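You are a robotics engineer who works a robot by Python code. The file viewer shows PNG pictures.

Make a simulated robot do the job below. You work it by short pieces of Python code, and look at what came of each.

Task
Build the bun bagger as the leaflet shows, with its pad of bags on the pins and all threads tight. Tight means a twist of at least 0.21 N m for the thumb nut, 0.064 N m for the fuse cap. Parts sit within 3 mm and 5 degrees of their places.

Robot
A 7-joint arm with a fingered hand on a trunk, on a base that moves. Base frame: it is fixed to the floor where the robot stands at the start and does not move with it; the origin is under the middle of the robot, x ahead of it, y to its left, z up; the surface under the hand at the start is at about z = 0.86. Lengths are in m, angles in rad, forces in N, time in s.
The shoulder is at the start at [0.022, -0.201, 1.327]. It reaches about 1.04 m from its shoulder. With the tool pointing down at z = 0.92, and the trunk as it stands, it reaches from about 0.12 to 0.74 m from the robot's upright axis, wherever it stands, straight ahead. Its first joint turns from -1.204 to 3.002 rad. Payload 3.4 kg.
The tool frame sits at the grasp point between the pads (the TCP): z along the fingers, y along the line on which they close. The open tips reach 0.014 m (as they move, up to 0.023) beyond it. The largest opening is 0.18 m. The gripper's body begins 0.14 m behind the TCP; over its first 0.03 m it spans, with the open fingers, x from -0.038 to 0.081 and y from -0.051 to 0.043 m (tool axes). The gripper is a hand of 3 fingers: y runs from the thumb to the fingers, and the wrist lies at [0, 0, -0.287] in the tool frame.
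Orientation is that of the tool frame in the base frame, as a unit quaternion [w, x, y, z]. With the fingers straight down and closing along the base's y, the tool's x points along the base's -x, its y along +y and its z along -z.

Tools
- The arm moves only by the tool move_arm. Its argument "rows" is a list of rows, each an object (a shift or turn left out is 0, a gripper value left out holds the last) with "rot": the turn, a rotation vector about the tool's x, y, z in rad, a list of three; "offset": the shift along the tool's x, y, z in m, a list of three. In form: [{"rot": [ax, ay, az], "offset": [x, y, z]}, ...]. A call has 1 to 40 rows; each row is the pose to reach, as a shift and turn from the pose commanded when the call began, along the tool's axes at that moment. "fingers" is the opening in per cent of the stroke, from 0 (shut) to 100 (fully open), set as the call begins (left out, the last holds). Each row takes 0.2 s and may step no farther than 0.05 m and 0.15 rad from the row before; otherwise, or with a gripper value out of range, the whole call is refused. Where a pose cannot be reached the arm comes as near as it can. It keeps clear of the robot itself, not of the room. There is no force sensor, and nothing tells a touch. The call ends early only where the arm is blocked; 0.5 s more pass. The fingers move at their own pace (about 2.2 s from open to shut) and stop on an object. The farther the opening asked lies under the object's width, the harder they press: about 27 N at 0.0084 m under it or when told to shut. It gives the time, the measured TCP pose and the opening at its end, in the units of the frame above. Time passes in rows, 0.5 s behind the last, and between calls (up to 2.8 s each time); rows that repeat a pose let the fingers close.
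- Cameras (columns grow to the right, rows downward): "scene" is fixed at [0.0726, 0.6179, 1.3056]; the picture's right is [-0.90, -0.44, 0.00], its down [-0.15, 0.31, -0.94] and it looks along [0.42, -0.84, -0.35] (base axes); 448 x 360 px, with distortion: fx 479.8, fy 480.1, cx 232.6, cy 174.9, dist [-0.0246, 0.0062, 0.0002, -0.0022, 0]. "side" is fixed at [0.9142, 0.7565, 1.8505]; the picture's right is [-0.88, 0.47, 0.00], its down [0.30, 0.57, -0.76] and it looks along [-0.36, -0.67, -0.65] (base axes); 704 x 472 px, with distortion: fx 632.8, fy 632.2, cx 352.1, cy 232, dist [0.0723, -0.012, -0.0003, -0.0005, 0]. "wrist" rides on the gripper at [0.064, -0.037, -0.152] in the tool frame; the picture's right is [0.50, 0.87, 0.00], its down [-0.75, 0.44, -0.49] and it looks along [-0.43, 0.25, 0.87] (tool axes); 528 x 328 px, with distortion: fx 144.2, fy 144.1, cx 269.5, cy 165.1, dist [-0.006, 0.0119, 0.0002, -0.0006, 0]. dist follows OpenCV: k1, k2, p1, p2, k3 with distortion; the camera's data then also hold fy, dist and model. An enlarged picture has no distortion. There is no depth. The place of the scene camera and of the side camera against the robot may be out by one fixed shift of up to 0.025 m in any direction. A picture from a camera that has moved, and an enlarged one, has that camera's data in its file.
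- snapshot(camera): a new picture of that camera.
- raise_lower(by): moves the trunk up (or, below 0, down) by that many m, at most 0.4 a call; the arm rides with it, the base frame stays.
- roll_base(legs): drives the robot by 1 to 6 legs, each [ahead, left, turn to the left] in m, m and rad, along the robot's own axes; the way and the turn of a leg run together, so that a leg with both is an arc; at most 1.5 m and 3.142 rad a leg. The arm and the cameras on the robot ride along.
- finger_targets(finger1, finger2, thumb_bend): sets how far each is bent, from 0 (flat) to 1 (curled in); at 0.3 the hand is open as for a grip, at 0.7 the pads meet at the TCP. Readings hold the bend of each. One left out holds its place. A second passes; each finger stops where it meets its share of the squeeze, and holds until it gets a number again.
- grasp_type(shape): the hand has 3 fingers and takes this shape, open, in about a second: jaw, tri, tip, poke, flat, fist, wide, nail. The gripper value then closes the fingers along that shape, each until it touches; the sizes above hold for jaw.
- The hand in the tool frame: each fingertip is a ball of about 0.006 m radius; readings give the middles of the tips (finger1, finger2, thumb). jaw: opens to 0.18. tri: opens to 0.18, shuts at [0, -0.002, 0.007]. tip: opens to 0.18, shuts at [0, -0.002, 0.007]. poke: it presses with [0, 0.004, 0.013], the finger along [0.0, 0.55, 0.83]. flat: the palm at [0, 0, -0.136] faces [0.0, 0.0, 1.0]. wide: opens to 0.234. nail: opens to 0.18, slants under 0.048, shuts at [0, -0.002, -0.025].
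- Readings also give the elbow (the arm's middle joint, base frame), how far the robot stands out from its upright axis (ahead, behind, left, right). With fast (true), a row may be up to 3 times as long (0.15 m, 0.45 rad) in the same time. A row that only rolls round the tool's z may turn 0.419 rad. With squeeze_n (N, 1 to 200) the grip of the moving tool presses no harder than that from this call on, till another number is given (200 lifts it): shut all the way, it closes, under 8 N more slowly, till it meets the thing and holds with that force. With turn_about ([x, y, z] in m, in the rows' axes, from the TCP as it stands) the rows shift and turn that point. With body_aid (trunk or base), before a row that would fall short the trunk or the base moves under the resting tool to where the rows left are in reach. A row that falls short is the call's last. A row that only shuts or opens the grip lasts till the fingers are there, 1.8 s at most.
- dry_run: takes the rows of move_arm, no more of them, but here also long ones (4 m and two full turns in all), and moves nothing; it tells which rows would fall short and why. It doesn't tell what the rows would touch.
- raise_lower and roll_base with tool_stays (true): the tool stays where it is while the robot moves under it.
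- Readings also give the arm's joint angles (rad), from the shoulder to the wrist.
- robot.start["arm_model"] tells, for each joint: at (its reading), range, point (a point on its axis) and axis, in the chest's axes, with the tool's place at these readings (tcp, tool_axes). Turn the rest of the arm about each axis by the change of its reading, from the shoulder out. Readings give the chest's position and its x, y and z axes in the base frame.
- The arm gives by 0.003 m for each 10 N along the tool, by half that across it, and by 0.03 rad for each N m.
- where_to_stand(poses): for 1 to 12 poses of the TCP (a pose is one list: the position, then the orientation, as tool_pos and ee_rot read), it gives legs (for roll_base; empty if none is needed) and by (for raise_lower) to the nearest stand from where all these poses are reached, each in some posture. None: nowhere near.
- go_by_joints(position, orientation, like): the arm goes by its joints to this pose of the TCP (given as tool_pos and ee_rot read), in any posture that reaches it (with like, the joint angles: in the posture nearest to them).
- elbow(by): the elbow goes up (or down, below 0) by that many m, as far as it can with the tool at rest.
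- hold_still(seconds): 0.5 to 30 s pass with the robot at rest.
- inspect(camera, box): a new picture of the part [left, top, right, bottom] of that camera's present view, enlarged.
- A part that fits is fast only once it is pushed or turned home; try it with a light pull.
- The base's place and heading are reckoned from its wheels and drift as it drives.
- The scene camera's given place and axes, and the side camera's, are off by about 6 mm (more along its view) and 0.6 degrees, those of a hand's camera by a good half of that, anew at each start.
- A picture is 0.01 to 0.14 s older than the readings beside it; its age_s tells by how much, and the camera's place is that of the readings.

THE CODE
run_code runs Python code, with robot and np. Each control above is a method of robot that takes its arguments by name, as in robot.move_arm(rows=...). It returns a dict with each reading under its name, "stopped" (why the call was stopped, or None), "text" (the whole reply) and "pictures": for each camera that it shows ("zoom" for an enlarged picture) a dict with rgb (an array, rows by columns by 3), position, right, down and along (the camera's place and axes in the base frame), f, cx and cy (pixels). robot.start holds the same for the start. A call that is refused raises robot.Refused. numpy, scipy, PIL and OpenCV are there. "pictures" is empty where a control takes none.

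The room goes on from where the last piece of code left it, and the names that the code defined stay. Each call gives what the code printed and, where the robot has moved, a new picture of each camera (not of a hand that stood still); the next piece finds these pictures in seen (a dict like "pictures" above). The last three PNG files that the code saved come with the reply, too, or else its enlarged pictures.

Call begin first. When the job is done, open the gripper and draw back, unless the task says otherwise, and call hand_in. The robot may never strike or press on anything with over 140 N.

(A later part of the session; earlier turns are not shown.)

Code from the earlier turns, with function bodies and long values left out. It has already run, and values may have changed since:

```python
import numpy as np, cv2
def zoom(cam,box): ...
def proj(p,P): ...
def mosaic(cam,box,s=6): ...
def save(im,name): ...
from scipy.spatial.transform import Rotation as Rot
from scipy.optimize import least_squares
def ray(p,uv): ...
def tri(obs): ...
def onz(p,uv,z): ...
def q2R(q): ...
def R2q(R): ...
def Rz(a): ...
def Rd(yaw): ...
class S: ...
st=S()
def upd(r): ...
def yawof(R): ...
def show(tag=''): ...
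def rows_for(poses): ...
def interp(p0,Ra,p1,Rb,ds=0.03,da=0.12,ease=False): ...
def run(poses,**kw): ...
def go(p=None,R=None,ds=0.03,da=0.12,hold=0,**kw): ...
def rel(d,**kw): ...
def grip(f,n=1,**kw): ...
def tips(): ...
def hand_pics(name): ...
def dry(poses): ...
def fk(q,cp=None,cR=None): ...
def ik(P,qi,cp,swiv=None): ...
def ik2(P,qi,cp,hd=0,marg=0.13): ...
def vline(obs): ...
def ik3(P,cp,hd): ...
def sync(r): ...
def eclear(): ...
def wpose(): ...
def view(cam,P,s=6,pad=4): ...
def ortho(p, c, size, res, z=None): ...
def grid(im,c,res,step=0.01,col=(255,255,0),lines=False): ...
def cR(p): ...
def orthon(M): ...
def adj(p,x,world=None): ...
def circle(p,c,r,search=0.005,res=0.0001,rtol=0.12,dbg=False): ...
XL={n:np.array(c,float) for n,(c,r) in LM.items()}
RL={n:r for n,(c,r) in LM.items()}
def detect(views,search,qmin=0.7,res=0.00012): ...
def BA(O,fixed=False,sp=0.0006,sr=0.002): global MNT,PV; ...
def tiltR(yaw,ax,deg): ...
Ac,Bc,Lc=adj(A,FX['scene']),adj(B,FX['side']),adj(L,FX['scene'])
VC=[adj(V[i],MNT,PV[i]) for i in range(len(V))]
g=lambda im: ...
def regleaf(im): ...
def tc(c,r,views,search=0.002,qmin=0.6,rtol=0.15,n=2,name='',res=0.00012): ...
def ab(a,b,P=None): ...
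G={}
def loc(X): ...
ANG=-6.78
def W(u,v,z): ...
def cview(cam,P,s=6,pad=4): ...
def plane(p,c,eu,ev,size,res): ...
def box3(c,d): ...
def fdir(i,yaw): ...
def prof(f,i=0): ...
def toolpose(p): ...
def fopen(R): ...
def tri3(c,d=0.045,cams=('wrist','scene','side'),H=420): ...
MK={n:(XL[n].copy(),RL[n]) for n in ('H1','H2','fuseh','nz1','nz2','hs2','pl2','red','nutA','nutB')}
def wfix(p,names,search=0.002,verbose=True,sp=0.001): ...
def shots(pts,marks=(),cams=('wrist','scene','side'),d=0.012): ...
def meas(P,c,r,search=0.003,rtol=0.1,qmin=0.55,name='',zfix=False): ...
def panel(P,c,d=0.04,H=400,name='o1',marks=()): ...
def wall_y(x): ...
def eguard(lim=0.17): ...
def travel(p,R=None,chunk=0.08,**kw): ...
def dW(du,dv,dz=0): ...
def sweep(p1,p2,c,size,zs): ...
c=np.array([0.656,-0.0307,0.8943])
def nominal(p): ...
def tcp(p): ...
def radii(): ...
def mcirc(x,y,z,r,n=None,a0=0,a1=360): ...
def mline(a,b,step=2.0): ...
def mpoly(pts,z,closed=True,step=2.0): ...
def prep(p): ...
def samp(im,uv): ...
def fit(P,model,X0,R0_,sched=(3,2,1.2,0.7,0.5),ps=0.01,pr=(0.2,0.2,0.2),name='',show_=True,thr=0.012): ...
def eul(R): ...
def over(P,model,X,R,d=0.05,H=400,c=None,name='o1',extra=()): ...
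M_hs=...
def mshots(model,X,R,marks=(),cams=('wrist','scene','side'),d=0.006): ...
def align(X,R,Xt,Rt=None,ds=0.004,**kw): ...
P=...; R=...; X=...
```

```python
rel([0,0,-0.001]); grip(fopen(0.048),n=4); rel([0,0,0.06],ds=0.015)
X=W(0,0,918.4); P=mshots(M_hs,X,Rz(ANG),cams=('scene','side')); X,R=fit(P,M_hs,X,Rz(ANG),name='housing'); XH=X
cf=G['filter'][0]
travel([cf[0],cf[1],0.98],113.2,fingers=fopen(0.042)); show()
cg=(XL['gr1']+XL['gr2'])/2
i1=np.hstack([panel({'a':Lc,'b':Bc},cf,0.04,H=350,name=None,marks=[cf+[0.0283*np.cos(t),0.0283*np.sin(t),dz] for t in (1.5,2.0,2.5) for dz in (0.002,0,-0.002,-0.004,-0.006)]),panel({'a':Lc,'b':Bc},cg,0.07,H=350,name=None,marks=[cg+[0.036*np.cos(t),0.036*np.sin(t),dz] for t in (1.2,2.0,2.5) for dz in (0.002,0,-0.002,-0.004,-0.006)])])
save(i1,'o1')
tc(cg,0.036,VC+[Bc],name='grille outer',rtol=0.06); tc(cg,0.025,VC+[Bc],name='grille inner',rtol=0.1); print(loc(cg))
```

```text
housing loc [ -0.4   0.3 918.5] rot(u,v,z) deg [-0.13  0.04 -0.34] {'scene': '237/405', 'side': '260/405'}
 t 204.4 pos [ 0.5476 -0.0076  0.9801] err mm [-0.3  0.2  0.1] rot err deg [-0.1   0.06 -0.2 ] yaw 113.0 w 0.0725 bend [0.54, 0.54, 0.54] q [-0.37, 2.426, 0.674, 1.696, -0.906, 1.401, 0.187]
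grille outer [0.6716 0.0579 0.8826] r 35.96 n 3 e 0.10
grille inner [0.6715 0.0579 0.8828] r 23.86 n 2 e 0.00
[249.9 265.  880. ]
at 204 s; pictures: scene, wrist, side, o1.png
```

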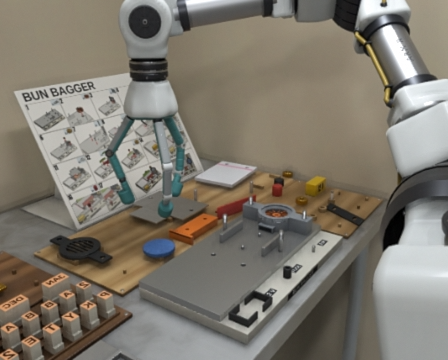

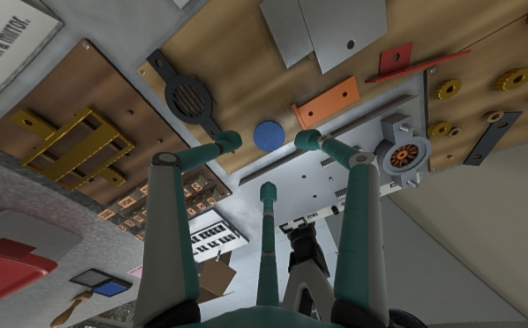

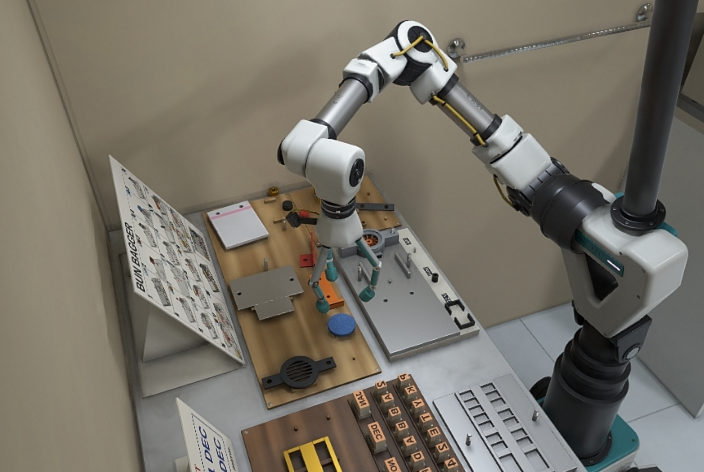

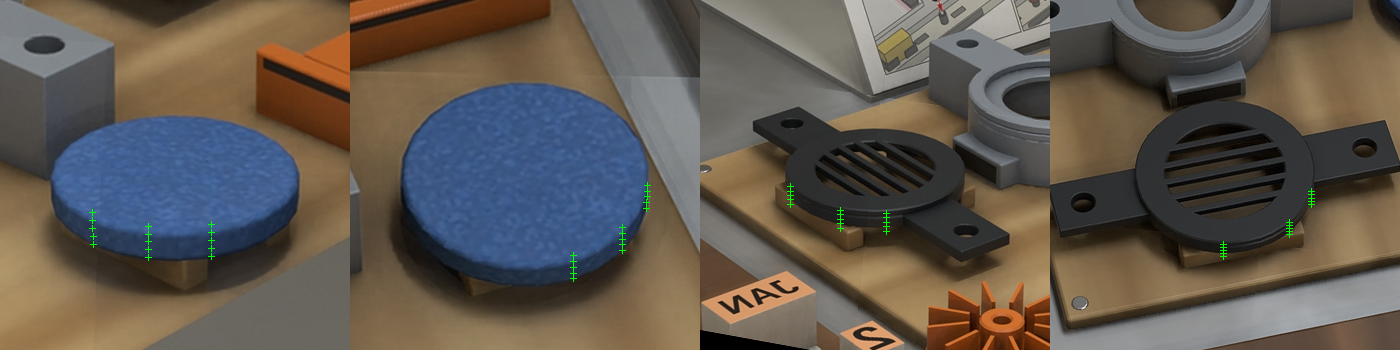

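```python
travel([cf[0],cf[1],0.915],83.2,fingers=fopen(0.039))
p=shots([cf],('H1','H2','nz1','nz2'),cams=('wrist',))['wrist']; tp,tR=tcp(p); e=tp-st.p; print(e*1000)
go([cf[0]-e[0],cf[1]-e[1],0.8885],ds=0.005); show()
grip(0,n=10,squeeze_n=8); print(radii())
rel([0,0,0.02],ds=0.004); print(radii())
M_f=np.vstack([mcirc(0,0,-0.7,28.3),mcirc(0,0,-6.3,28.3)])
X=np.array([cf[0],cf[1],0.9035]); P=mshots(M_f,X,Rz(ANG),('H1','H2','nz1','nz2')); X,R=fit(P,M_f,X,Rz(ANG),name='filter',pr=(0.2,0.2,0.001)); over(P,M_f,X,R,0.05,H=330);
```

```text
wfix [-0.1  0.3  1.1 -0.1  0.1  0.5] {'H1': 0.04, 'nz1': 0.07, 'nz2': 0.12}
[ 2.7351  0.3864 -1.7671]
 t 207.5 pos [ 0.5452 -0.0088  0.8872] err mm [ 0.  -0.6 -1.3] rot err deg [-0.01 -0.16 -0.01] yaw 83.2 w 0.0655 bend [0.55, 0.55, 0.55] q [-0.469, 2.416, 0.606, 1.798, -1.0, 1.21, 0.766]
(array([33.5, 31.2, 31.6]), array([7.3, 7.2, 6.1]))
(array([33.5, 31.2, 31.6]), array([7.3, 7.2, 6.1]))
wfix [-0.6  0.5  0.3 -0.1  0.   0.2] {'H1': 0.04, 'nz1': 0.08, 'nz2': 0.11}
filter loc [134.2 183.8 903.6] rot(u,v,z) deg [-0.52 -0.59  0.  ] {'wrist': '55/180', 'scene': '59/180', 'side': '66/180'}
at 212 s; pictures: scene, wrist, side, o1.png
```

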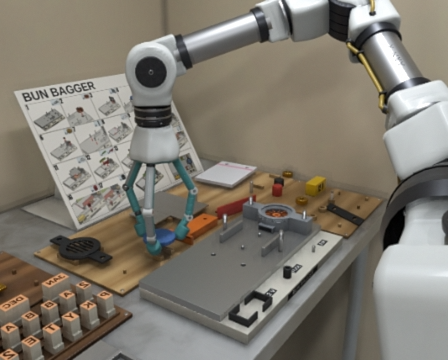

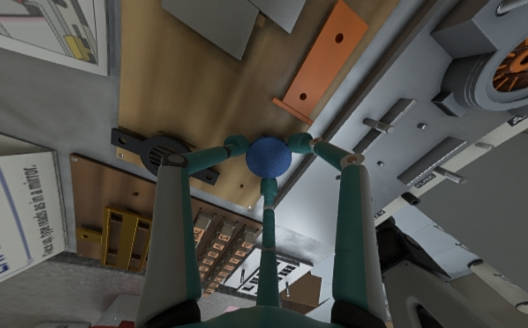

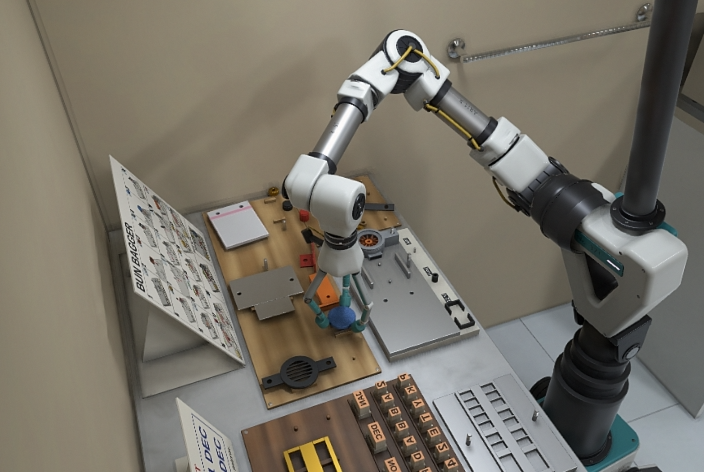

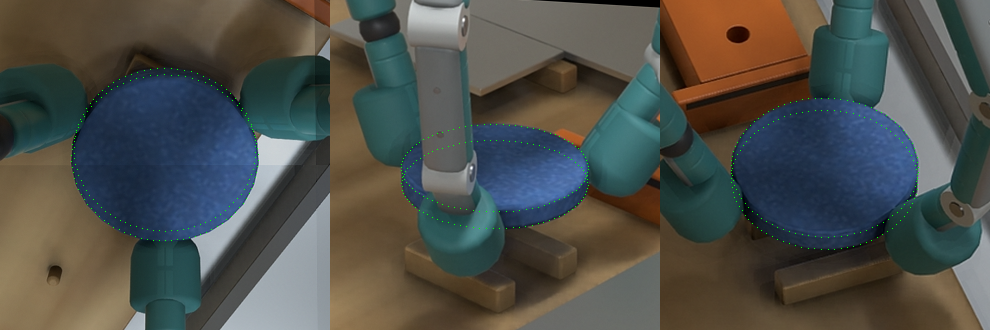

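```python
off=X-st.p
go([st.p[0],st.p[1],0.97]); travel(XH+[0,0,0.05],113.2); T=XH+[0,0,0.0145]
go(T-Rz(30)@off,ds=0.008,hold=2); show(); print(radii())
MKS=('S1','S2','S3','S4','peg2','H2','nutB')
P=mshots(M_f,T,Rz(ANG),MKS); X,R=fit(P,M_f,T,Rz(ANG),name='filter',pr=(0.2,0.2,0.001)); over(P,M_f,X,R,0.05,H=330);
```

```text
t 221.4 pos [ 0.3891 -0.1759  0.9383] err mm [-0.7 -0.4  0.4] rot err deg [-0.13 -0.19 -0.2 ] yaw 113.0 w 0.052 bend [0.58, 0.59, 0.58] q [0.429, 2.285, -0.255, 2.093, -0.948, 1.258, -0.154]
(array([32.1, 31.4, 31.6]), array([6.7, 6.6, 6.1]))
wfix [ 0.5  0.3  0.7 -0.3  0.2 -1.8] {'S1': 0.12, 'S2': 0.13, 'S4': 0.02, 'peg2': 0.09, 'H2': 0.12, 'nutB': 0.05}
filter loc [  0.   -1.1 933.4] rot(u,v,z) deg [-1.21 -0.21  0.  ] {'wrist': '65/180', 'scene': '54/180', 'side': '61/180'}
at 221 s; pictures: scene, wrist, side, o1.png
```

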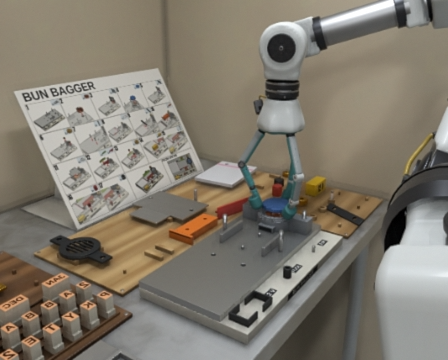

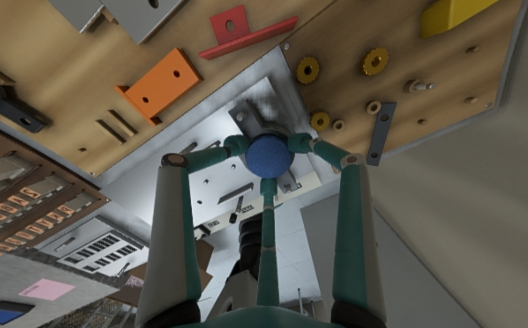

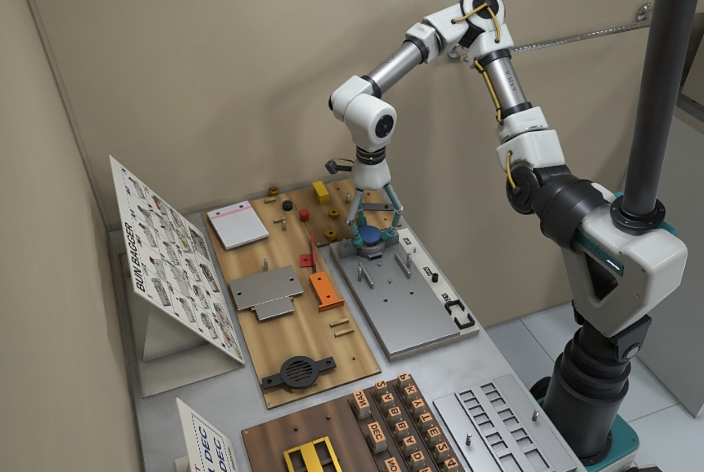

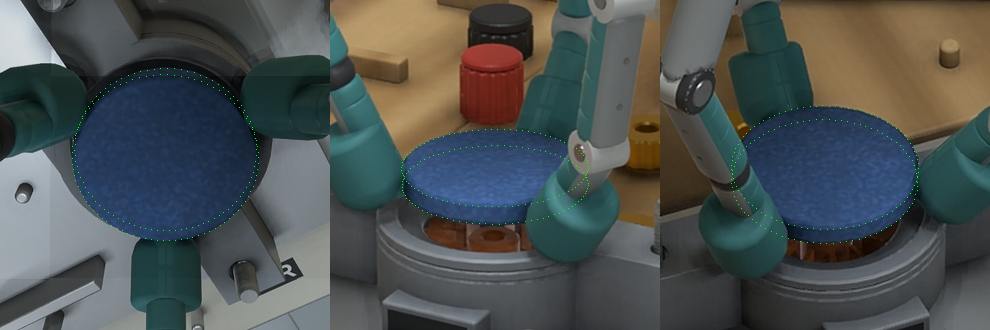

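```python
align(X,R,XH+[0,0,0.012],Rz(ANG)@Rot.from_euler('x',-0.3,degrees=True).as_matrix(),ds=0.002); 
for i in range(2):
    T=XH+[0,0,0.012-0.0025*i]
    P=mshots(M_f,T,Rz(ANG),('S1','S2','S4','peg2'),cams=('wrist','side')); X,R=fit(P,M_f,T,Rz(ANG),name='filter',pr=(0.2,0.2,0.001),sched=(2,1.2,0.7)); show(); print(radii())
    if i==0: 
        d=(XH-X)*0.7; d[2]=-0.0025; rel(d,ds=0.001)
over(P,M_f,X,R,0.05,H=330);
```

```text
wfix [ 0.2  0.3  0.2  0.3 -0.   0.5] {'S1': 0.03, 'S2': 0.02, 'S4': 0.02, 'peg2': 0.04}
filter loc [ -1.2   0.9 930.5] rot(u,v,z) deg [-0.29  0.49 -0.  ] {'wrist': '76/180', 'side': '62/180'}
 t 222.3 pos [ 0.3904 -0.1748  0.9345] err mm [ 1.  -0.6 -0.5] rot err deg [ 0.12  0.04 -0.1 ] yaw 113.1 w 0.0524 bend [0.59, 0.59, 0.58] q [0.436, 2.271, -0.267, 2.091, -0.942, 1.258, -0.161]
(array([32.1, 31.5, 33.6]), array([6.7, 7.7, 7.3]))
wfix [-0.6 -1.   0.4  0.6 -0.3 -1.3] {'S1': 0.07, 'S2': 0.07, 'S4': 0.15, 'peg2': 0.12}
filter loc [ -0.5   1.2 930.1] rot(u,v,z) deg [-0.49  0.75 -0.  ] {'wrist': '78/180', 'side': '68/180'}
 t 223.0 pos [ 0.391  -0.1738  0.9342] err mm [1.1 0.9 1.7] rot err deg [ 0.12  0.04 -0.1 ] yaw 113.1 w 0.0522 bend [0.59, 0.59, 0.58] q [0.429, 2.271, -0.262, 2.089, -0.944, 1.257, -0.159]
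(array([32.1, 31.3, 33.6]), array([6.7, 6.8, 7.3]))
at 223 s; pictures: scene, wrist, side, o1.png
```

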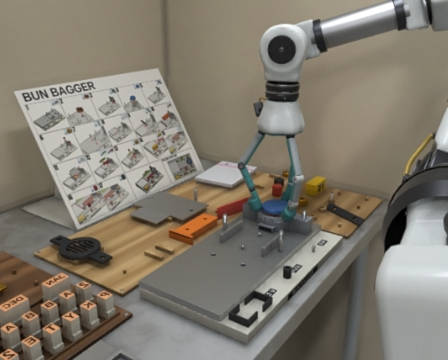

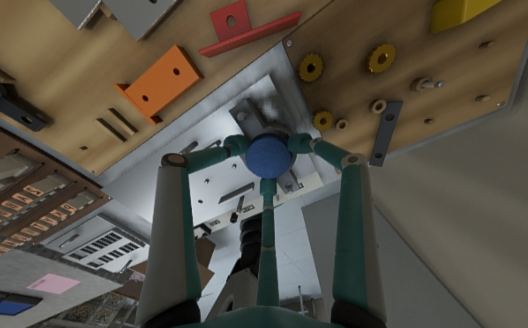

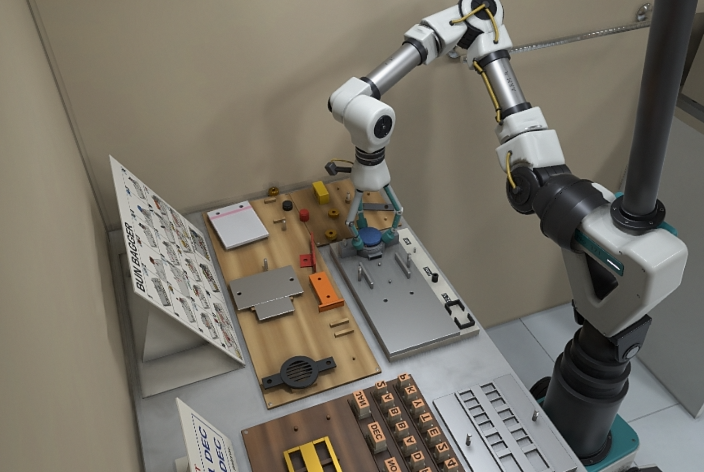

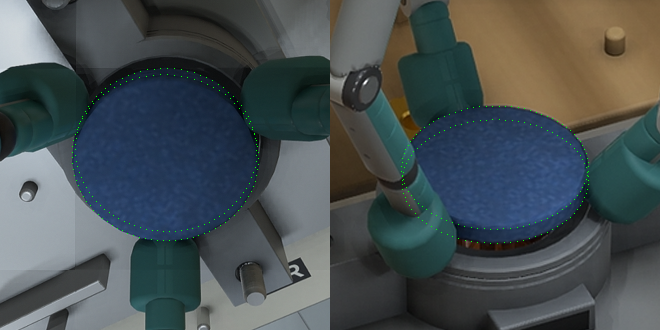

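```python
rel(dW(0,-0.8,2.0)); 
T=XH+[0,0,0.012]; P=mshots(M_f,T,Rz(ANG),('S1','S2','S4','peg2'),cams=('wrist','side')); X,R=fit(P,M_f,T,Rz(ANG),name='filter',pr=(0.2,0.2,0.001),sched=(2,1.2,0.7))
if np.linalg.norm((X-XH)[:2])<0.0006:
    grip(fopen(0.037),n=5); rel([0,0,0.04],ds=0.01,fingers=fopen(0.045),hold=1)
    T=XH+[0,0,0.003]; P=mshots(M_f,T,Rz(ANG),('S1','S2','S4','peg2')); X,R=fit(P,M_f[:90],T,Rz(ANG),name='filter',pr=(0.2,0.2,0.001))
over(P,M_f,X,R,0.05,H=330);
```

```text
wfix [-1.1 -0.5  0.  -0.4 -0.1 -0.5] {'S2': 0.08, 'S4': 0.15, 'peg2': 0.1}
filter loc [ -0.1  -0.1 930.3] rot(u,v,z) deg [-0.13  0.77 -0.  ] {'wrist': '83/180', 'side': '68/180'}
wfix [-0.5 -1.  -1.6 -0.4 -0.3  0.9] {'S1': 0.09, 'S2': 0.07, 'S4': 0.02, 'peg2': 0.07}
filter loc [ -1.3   2.4 921.5] rot(u,v,z) deg [-4.59  0.53 -0.02] {'wrist': '43/90', 'scene': '42/90', 'side': '42/90'}
at 227 s; pictures: scene, wrist, side, o1.png
```

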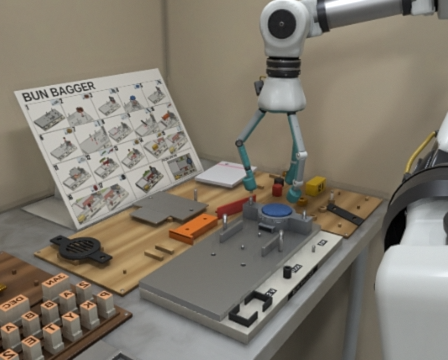

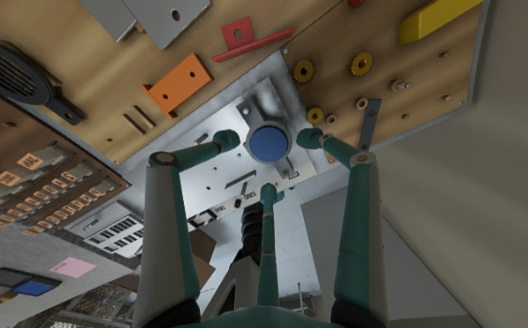

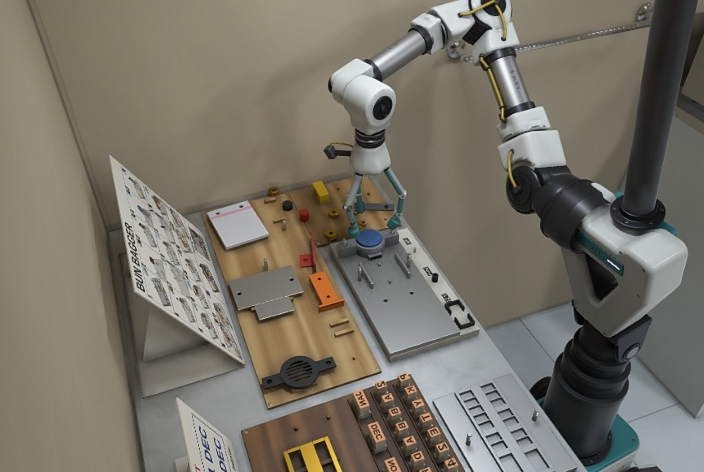

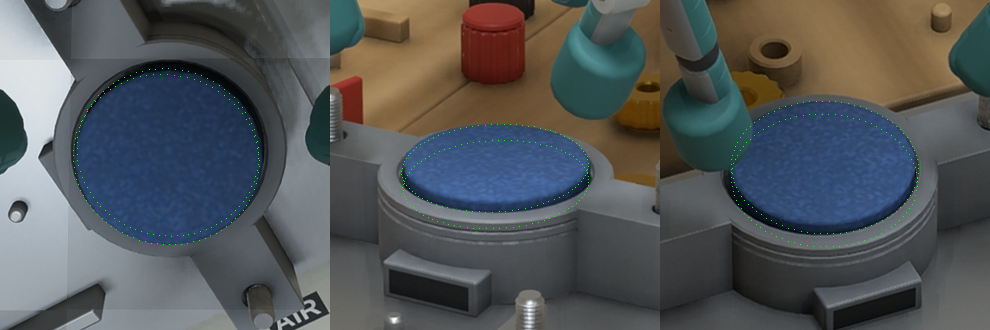

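```python
zs=np.arange(0.917,0.927,0.0002)
print([sweep(P['wrist'],P['side'],W(u,v,0),0.014,zs) for u,v in ((17,0),(-17,0),(0,17),(0,-17),(0,0))])
print('on board',[sweep(VC[5],Bc,cf+dW(u,v),0.014,np.arange(0.879,0.887,0.0002)) for u,v in ((17,0),(-17,0))])
c=XH+[0,0,0.003]
save(np.hstack([grid(ortho(P[k_],c,0.08,0.0002),c,0.0002) for k_ in ('wrist','side')]),'o1'); print(XH)
```

```text
[(np.float64(0.9226), 0.95), (np.float64(0.9228), 0.97), (np.float64(0.9226), 0.97), (np.float64(0.9228), 0.96), (np.float64(0.9226), 0.95)]
on board [(np.float64(0.8836), 0.96), (np.float64(0.8836), 0.95)]
[ 0.3917 -0.1752  0.9185]
at 227 s; pictures: o1.png
```

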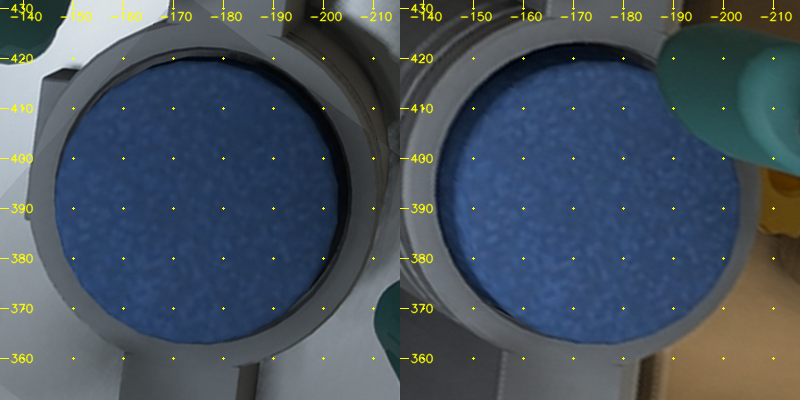

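```python
cg=np.array([0.6715,0.0579,0.880])
M_g=np.vstack([mcirc(58,0,0,4.8),mcirc(-58,0,0,4.8),mcirc(0,0,2.6,36),mcirc(0,0,2.8,23.9),mpoly([(36,11),(69,11),(69,-11),(36,-11)],0,False),mpoly([(-36,11),(-69,11),(-69,-11),(-36,-11)],0,False)])
X,R=fit({'side':Bc,'scene':Lc,'4':VC[4],'10':VC[10]},M_g,cg,Rz(ANG),name='grille on board')
i0=over({'side':Bc,'scene':Lc,'10':VC[10]},M_g,X,R,0.075,name=None)
print(dry([(np.array([cg[0],cg[1],0.97]),Rd(113.2)),(np.array([cg[0],cg[1],0.887]),Rd(113.2))]))
rel([0,0,0.02]); travel([cg[0],cg[1],0.95],113.2,fingers=fopen(0.049)); go([cg[0],cg[1],0.91],ds=0.015,hold=2); show()
save(i0,'o1')
```

```text
grille on board loc [249.9 264.9 880.1] rot(u,v,z) deg [ 0.05 -0.03  0.05] {'side': '140/314', 'scene': '147/314', '4': '133/314', '10': '108/314'}
would fall short: row 1 (row 1: joint 2 at its end (1 is at the shoulder); short by 0.009 m and 0.0 rad; another posture of the arm reaches the last pose; with body_aid the robot looks for a place from which the rows are in reach)
fingertips at the last pose, as now bent (base frame): [[0.666, 0.012, 0.879], [0.637, 0.085, 0.879], [0.714, 0.075, 0.88]]
 t 235.4 pos [0.6714 0.0551 0.9102] err mm [-0.1 -2.8  0.2] rot err deg [-0.06 -0.1  -0.04] yaw 113.2 w 0.0857 bend [0.51, 0.51, 0.51] q [-1.007, 2.55, 1.335, 1.278, -1.295, 1.611, 0.251]
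at 235 s; pictures: scene, wrist, side, o1.png
```

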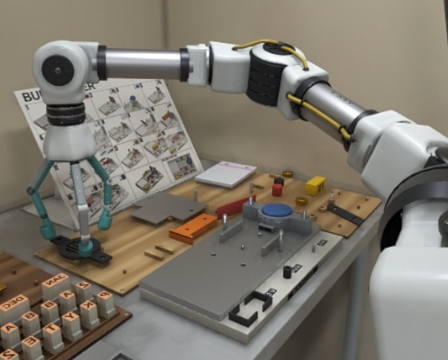

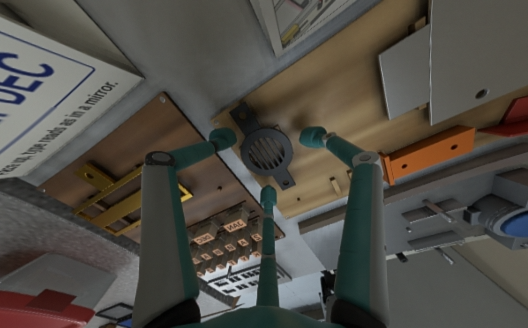

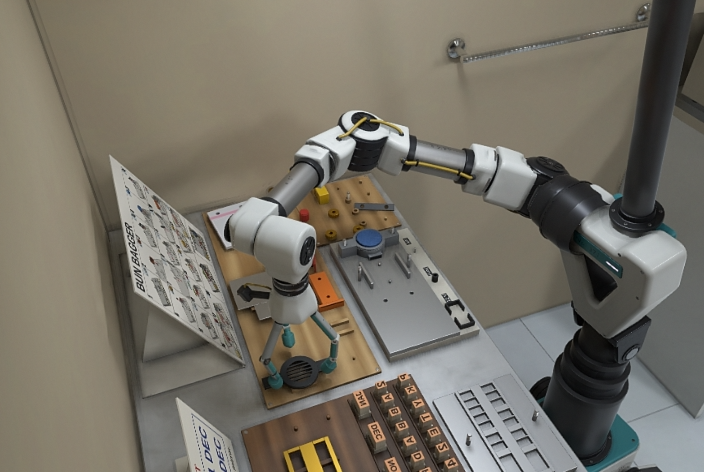

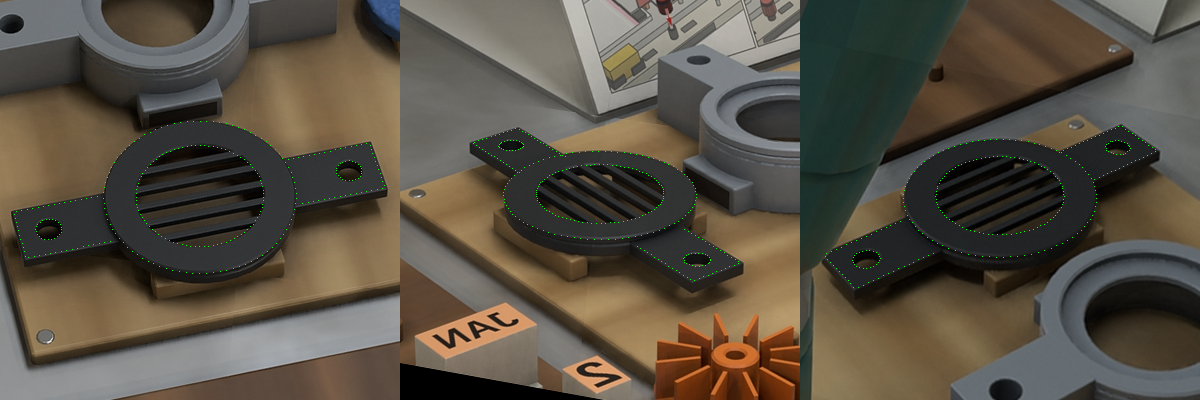

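```python
MK['gr1']=(XL['gr1'],RL['gr1']);MK['gr2']=(XL['gr2'],RL['gr2'])
go([cg[0],cg[1],0.897],ds=0.005,hold=1); show()
p=shots([cg],('gr1','gr2'),cams=('wrist',))['wrist']; tp,tR=tcp(p); e=tp-st.p; print(e*1000,yawof(tR))
go([cg[0]-e[0],cg[1]-e[1],0.8872-e[2]*0.5],ds=0.004,hold=1); show()
p=shots([cg],('gr1','gr2'),cams=('wrist',))['wrist']; tp,tR=tcp(p); print(tp-cg)
P=tri3(cg,0.075,H=330)
```

```text
t 236.8 pos [0.6691 0.0541 0.8967] err mm [-2.4 -3.8 -0.3] rot err deg [ 0.03 -0.16 -0.04] yaw 113.2 w 0.0857 bend [0.51, 0.51, 0.51] q [-0.979, 2.552, 1.262, 1.293, -1.26, 1.559, 0.248]
wfix [-1.3 -0.9 -0.5 -0.   0.  -0.1] {'gr1': 0.02, 'gr2': 0.01}
[-0.1225 -3.3109 -0.2405] 113.08523694798924
 t 237.7 pos [0.6709 0.0588 0.8874] err mm [-0.7 -2.4  0.1] rot err deg [ 0.03 -0.16 -0.04] yaw 113.2 w 0.0857 bend [0.51, 0.51, 0.51] q [-0.99, 2.555, 1.253, 1.3, -1.262, 1.539, 0.257]
wfix [-0.3 -0.1 -0.8 -0.  -0.3  3.7] {'gr1': 0.08, 'gr2': 0.09}
[-0.0001  0.0005  0.0067]
at 238 s; pictures: scene, wrist, side, o1.png
```

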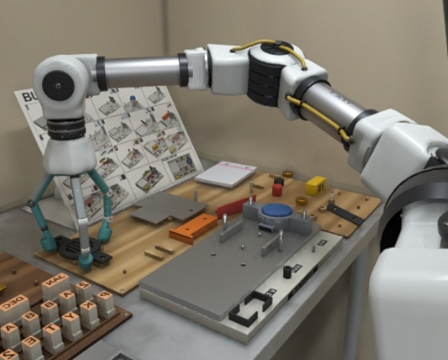

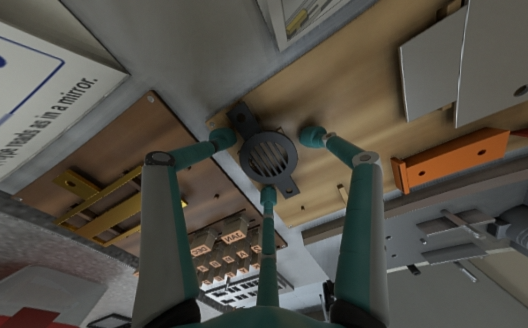

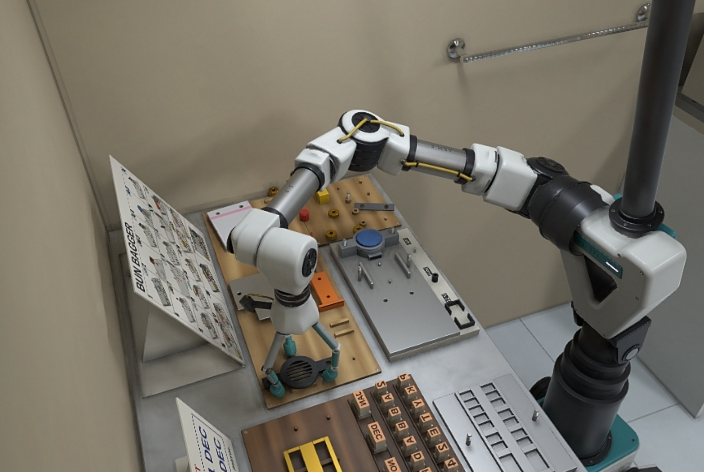

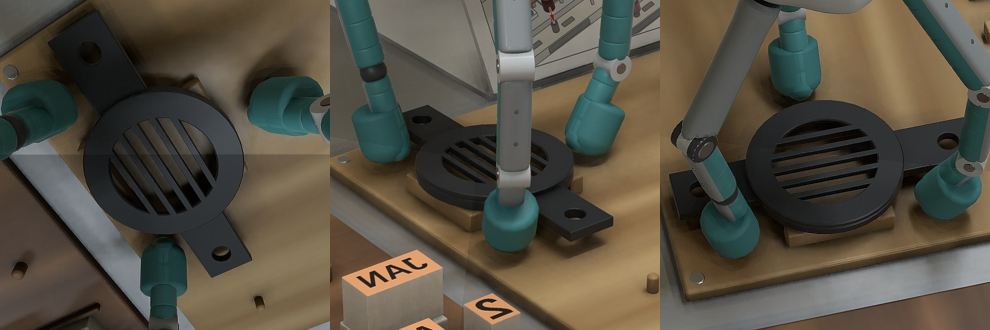

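```python
rel([0,0,0.0007]); grip(0,n=10,squeeze_n=10); print(radii())
rel([0,-0.002,0.012],ds=0.003); rel([-0.01,-0.02,0.02],ds=0.01); show(); print(radii())
go([st.p[0]-0.02,st.p[1]-0.03,0.97]); travel(W(0,0,970),113.2); go(W(0,0,950),ds=0.01,hold=2); show(); print(radii())
T=W(0,0,942.5); P=mshots(M_g,T,Rz(ANG),('S3','S4','peg2','H2','nutB','H1')); X,R=fit(P,M_g,T,Rz(ANG),name='grille'); over(P,M_g,X,R,0.075);
```

```text
(array([39.6, 40. , 38.3]), array([6.9, 6.8, 6. ]))
 t 243.9 pos [0.6596 0.0357 0.9189] err mm [-2.  -3.5 -1.1] rot err deg [ 0.03 -0.16 -0.04] yaw 113.2 w 0.0663 bend [0.55, 0.55, 0.55] q [-0.929, 2.508, 1.246, 1.325, -1.239, 1.585, 0.232]
(array([39.6, 39.1, 38. ]), array([6.9, 6.8, 5.7]))
 t 253.6 pos [ 0.3898 -0.1773  0.9489] err mm [-2.3 -1.8 -1.1] rot err deg [ 0.  -0.  -0.1] yaw 113.1 w 0.0656 bend [0.55, 0.55, 0.56] q [0.436, 2.206, -0.204, 2.07, -0.993, 1.344, -0.113]
(array([39.6, 39.9, 37.9]), array([6.9, 7. , 7.2]))
wfix [-0.6 -0.9 -1.2 -1.1 -0.6  1. ] {'S3': 0.1, 'S4': 0.05, 'peg2': 0.04, 'H2': 0.09, 'nutB': 0.0}
grille loc [ -2.5  -2.4 942.2] rot(u,v,z) deg [-0.26  0.07 -0.08] {'wrist': '104/314', 'scene': '78/314', 'side': '90/314'}
at 254 s; pictures: scene, wrist, side, o1.png
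```

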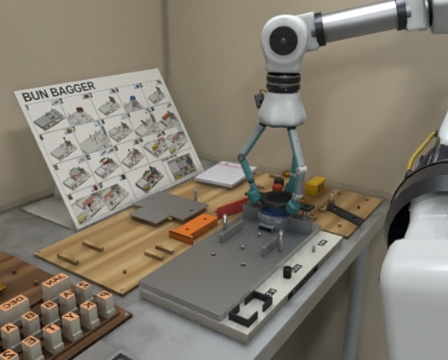

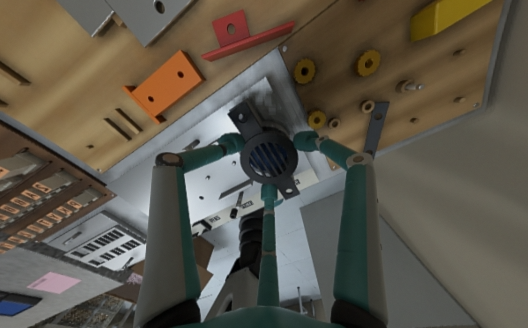

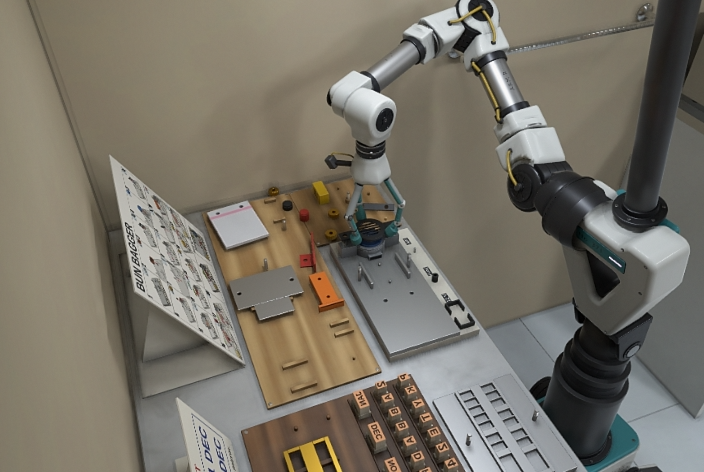

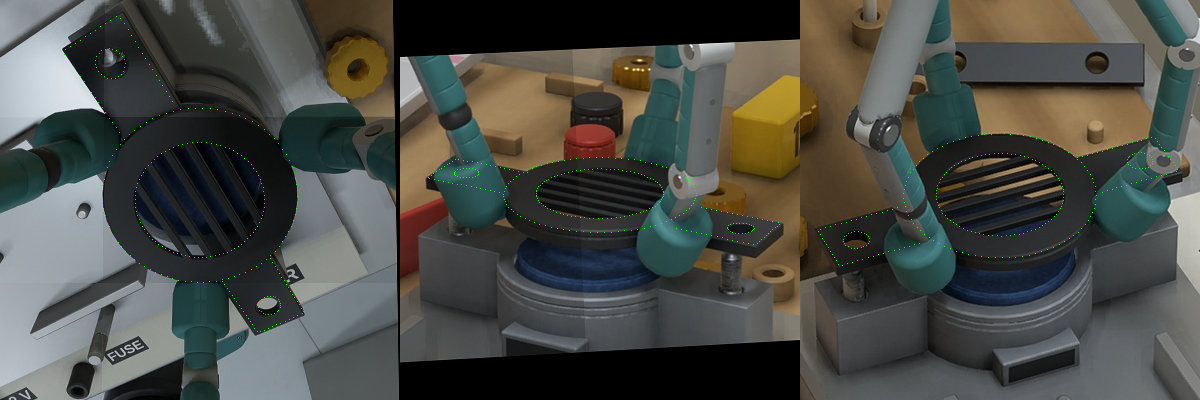

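```python
def servo(model,X,R,Xt,Rt,marks,cams=('wrist','side'),tol=0.00045,n=4,pr=(0.2,0.2,0.2),name='',rtol=0.5,freeyaw=False):
    for i in range(n):
        g=1.0 if i==0 else 0.7
        if freeyaw:
            ax=np.cross(R[:,2],Rt[:,2]); Rt=Rot.from_rotvec(ax).as_matrix()@R
        Rg=Rot.from_rotvec(g*Rot.from_matrix(Rt@R.T).as_rotvec()).as_matrix()@R
        align(X,R,X+g*(Xt-X),Rg,hold=1)
        P=mshots(model,Xt,Rt,marks,cams); X,R=fit(P,model,Xt,Rt,name=name,pr=pr,sched=(2,1.2,0.7,0.5))
        if np.linalg.norm((X-Xt)[:2])<tol and np.degrees(Rot.from_matrix(Rt@R.T).magnitude())<rtol: return X,R,P,True
    return X,R,P,False
def track(model,X,R,marks,cams=('wrist','side'),**kw):
    P=mshots(model,X,R,marks,cams); X,R=fit(P,model,X,R,**kw); return X,R,P
mk=('S3','S4','peg2','H2','nutB')
X,R,P,ok=servo(M_g,X,R,W(0,0,939.5),Rz(ANG),mk)
if ok:
    rel([0,0,-0.008],ds=0.0015); X,R,P=track(M_g,X-[0,0,0.008],R,mk); show()
    if loc(X)[2]<932.6 and np.abs(eul(R)).max()<1:
        dz=0.9222-X[2]; rel([0,0,dz],ds=0.002); X,R,P=track(M_g,X+[0,0,dz],R,mk,cams=('wrist','scene','side')); show(); print(radii())
over(P,M_g,X,R,0.075);
```

```text
wfix [-1.7 -0.6  0.7 -0.5  0.1 -0. ] {'S4': 0.09, 'peg2': 0.01, 'H2': 0.07, 'nutB': 0.0}
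 loc [  0.7  -0.  939.3] rot(u,v,z) deg [-0.22  0.11 -0.31] {'wrist': '123/314', 'side': '91/314'}
wfix [ 0.4 -0.1 -0.1 -0.3 -0.1  0.7] {'S4': 0.08, 'peg2': 0.02, 'H2': 0.07, 'nutB': 0.03}
 loc [ -0.3  -0.1 939.6] rot(u,v,z) deg [ 0.14  0.12 -0.08] {'wrist': '113/314', 'side': '111/314'}
wfix [-0.2 -0.  -0.6 -0.2 -0.2  0.7] {'S4': 0.08, 'peg2': 0.04, 'H2': 0.08, 'nutB': 0.03}
 loc [  0.2   0.2 931.8] rot(u,v,z) deg [ 0.13  1.01 -1.05] {'wrist': '141/314', 'side': '90/314'}
 t 256.5 pos [ 0.3926 -0.1756  0.9389] err mm [-1.7 -2.2 -0.6] rot err deg [-0.17 -0.09 -0.4 ] yaw 113.1 w 0.0656 bend [0.55, 0.55, 0.56] q [0.422, 2.194, -0.208, 2.08, -1.009, 1.318, -0.101]
at 257 s; pictures: scene, wrist, side, o1.png
```

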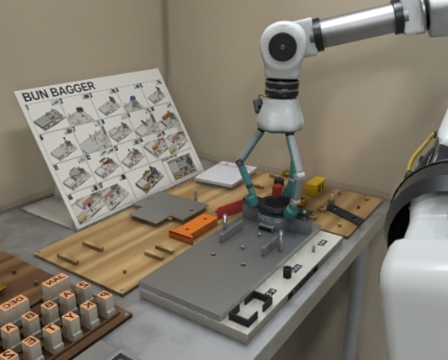

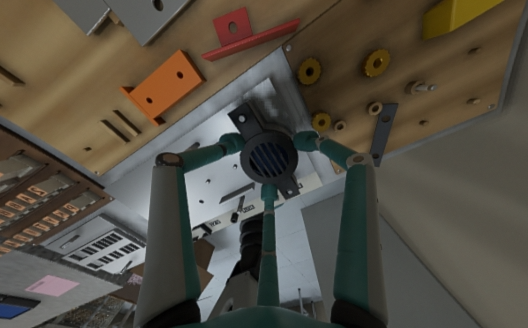

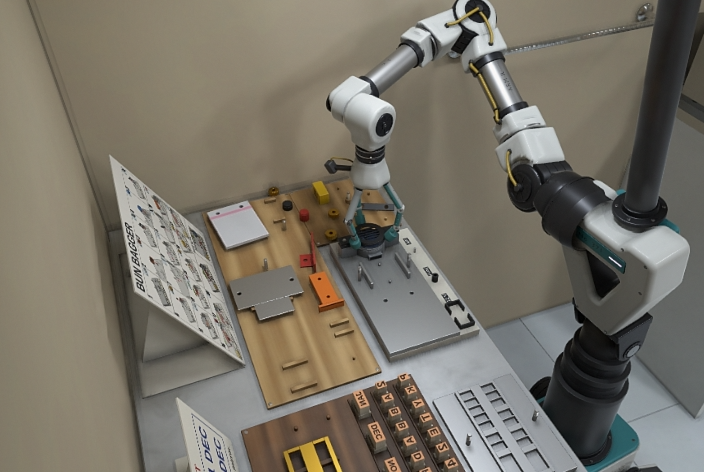

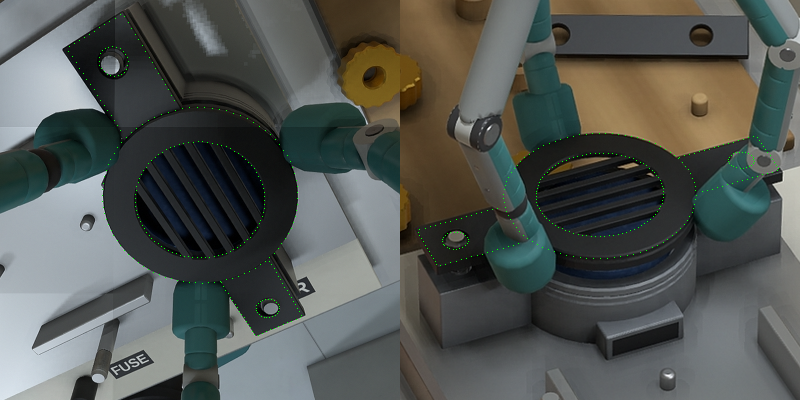

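```python
rel([0,0,-0.0105],ds=0.002); show(); print(radii())
grip(fopen(0.048),n=4); rel([0,0,0.05],ds=0.012,hold=1)
X,R,P=track(M_g,W(0,0,922),Rz(ANG),mk,cams=('wrist','scene','side'),name='grille'); over(P,M_g,X,R,0.075); XG=X
```

```text
t 258.0 pos [ 0.3918 -0.1752  0.9296] err mm [-2.5 -1.8  0.6] rot err deg [-0.17 -0.09 -0.4 ] yaw 113.1 w 0.0631 bend [0.56, 0.56, 0.56] q [0.414, 2.185, -0.216, 2.091, -1.026, 1.302, -0.093]
(array([38.1, 39.6, 35.9]), array([6.9, 7.3, 7. ]))
wfix [-0.6 -0.5  0.1 -0.6 -0.7  0.7] {'S3': 0.19, 'S4': 0.06, 'peg2': 0.16, 'H2': 0.05, 'nutB': 0.02}
grille loc [ -0.1   0.2 923.5] rot(u,v,z) deg [-0.08 -0.01 -0.94] {'wrist': '112/314', 'scene': '145/314', 'side': '127/314'}
at 261 s; pictures: scene, wrist, side, o1.png
```

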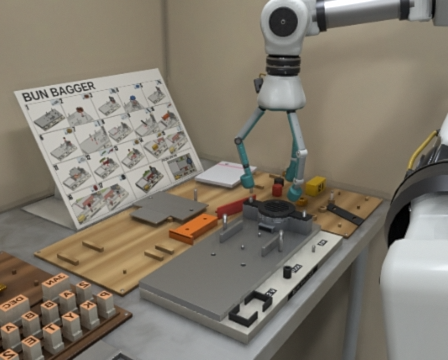

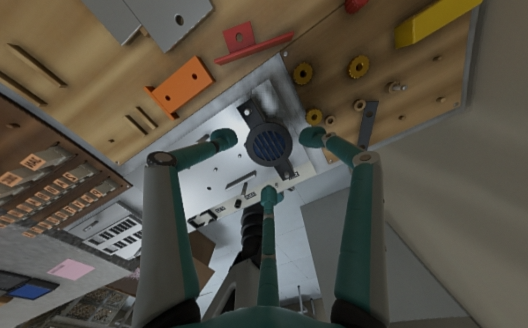

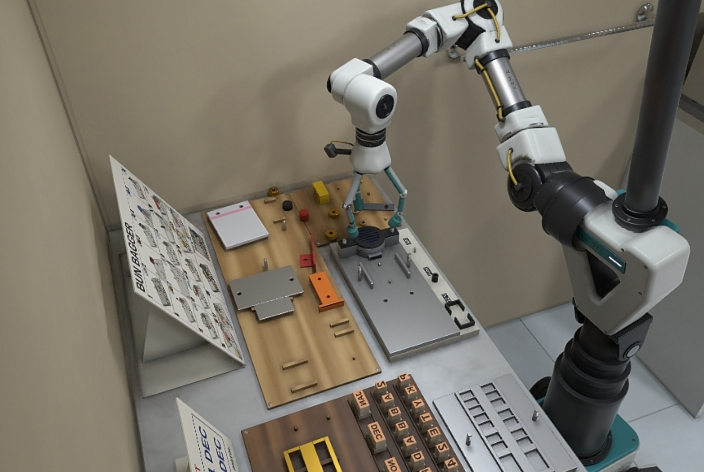

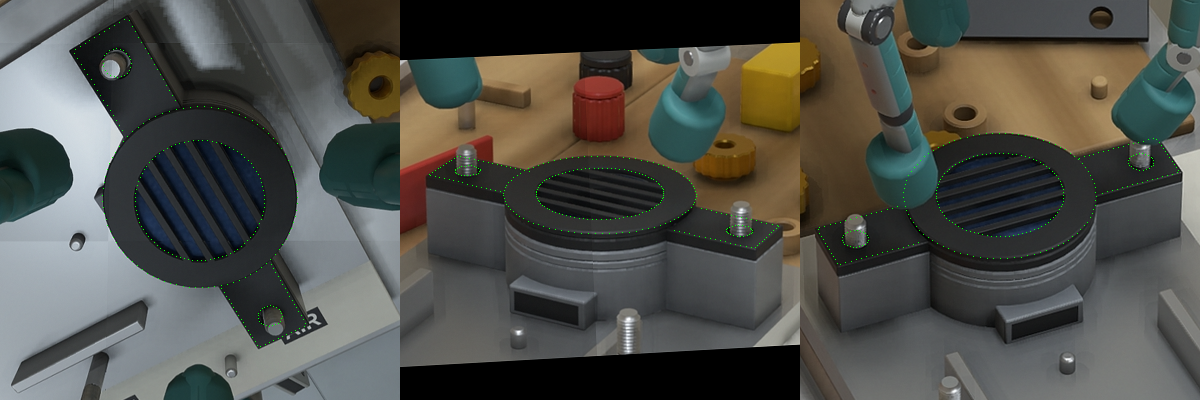

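```python
def rebias(n=6,z=True):
    E_=np.array([l[3]-l[1] for l in st.log[-n:]]); e=np.median(E_,0)
    if not z: e[2]=0
    st.p=st.p+e; st.log=[(l[0],l[1]+e,*l[2:]) for l in st.log]; print('rebias',np.round(e*1000,1))
rebias(8)
grip(60,n=1); travel([0.42,-0.30,0.975],113.2); rel([0,0,0],hold=1); show(); print(eclear(),st.r['stands out'])
MK['nutA']=(XL['nutA'],RL['nutA']); MK['pad1']=(XL['pad1'],RL['pad1']); MK['pad2']=(XL['pad2'],RL['pad2'])
V2=[wfix(cview('wrist',[[0.25,-0.52,0.87],[0.55,-0.52,0.87],[0.55,-0.15,0.87],[0.25,-0.15,0.87]]),('S1','S2','nutA','nutB','red'))]
ims=[]
for n in ('nutA','nutB','nutC','nutwall'):
    ims.append(panel({'a':Ac,'b':Bc,'w':V2[0]},XL[n]-[0,0,0.006],0.025,H=330,name=None))
save(np.vstack(ims),'o1')
```

```text
rebias [-2.3 -2.  -0.8]
 t 265.8 pos [ 0.4191 -0.3001  0.9751] err mm [-0.9 -0.1  0.1] rot err deg [ 0.03 -0.16 -0.1 ] yaw 113.1 w 0.1078 bend [0.46, 0.46, 0.46] q [0.421, 2.269, -0.38, 1.749, -0.915, 1.368, -0.504]
0.16773220000000005 [0.505, 0.279, 0.261, 0.619]
wfix [-0.1 -0.4  0.4 -0.2 -0.1 -0. ] {'S1': 0.11, 'S2': 0.15, 'nutB': 0.25, 'red': 0.09}
at 266 s; pictures: scene, wrist, side, o1.png
```

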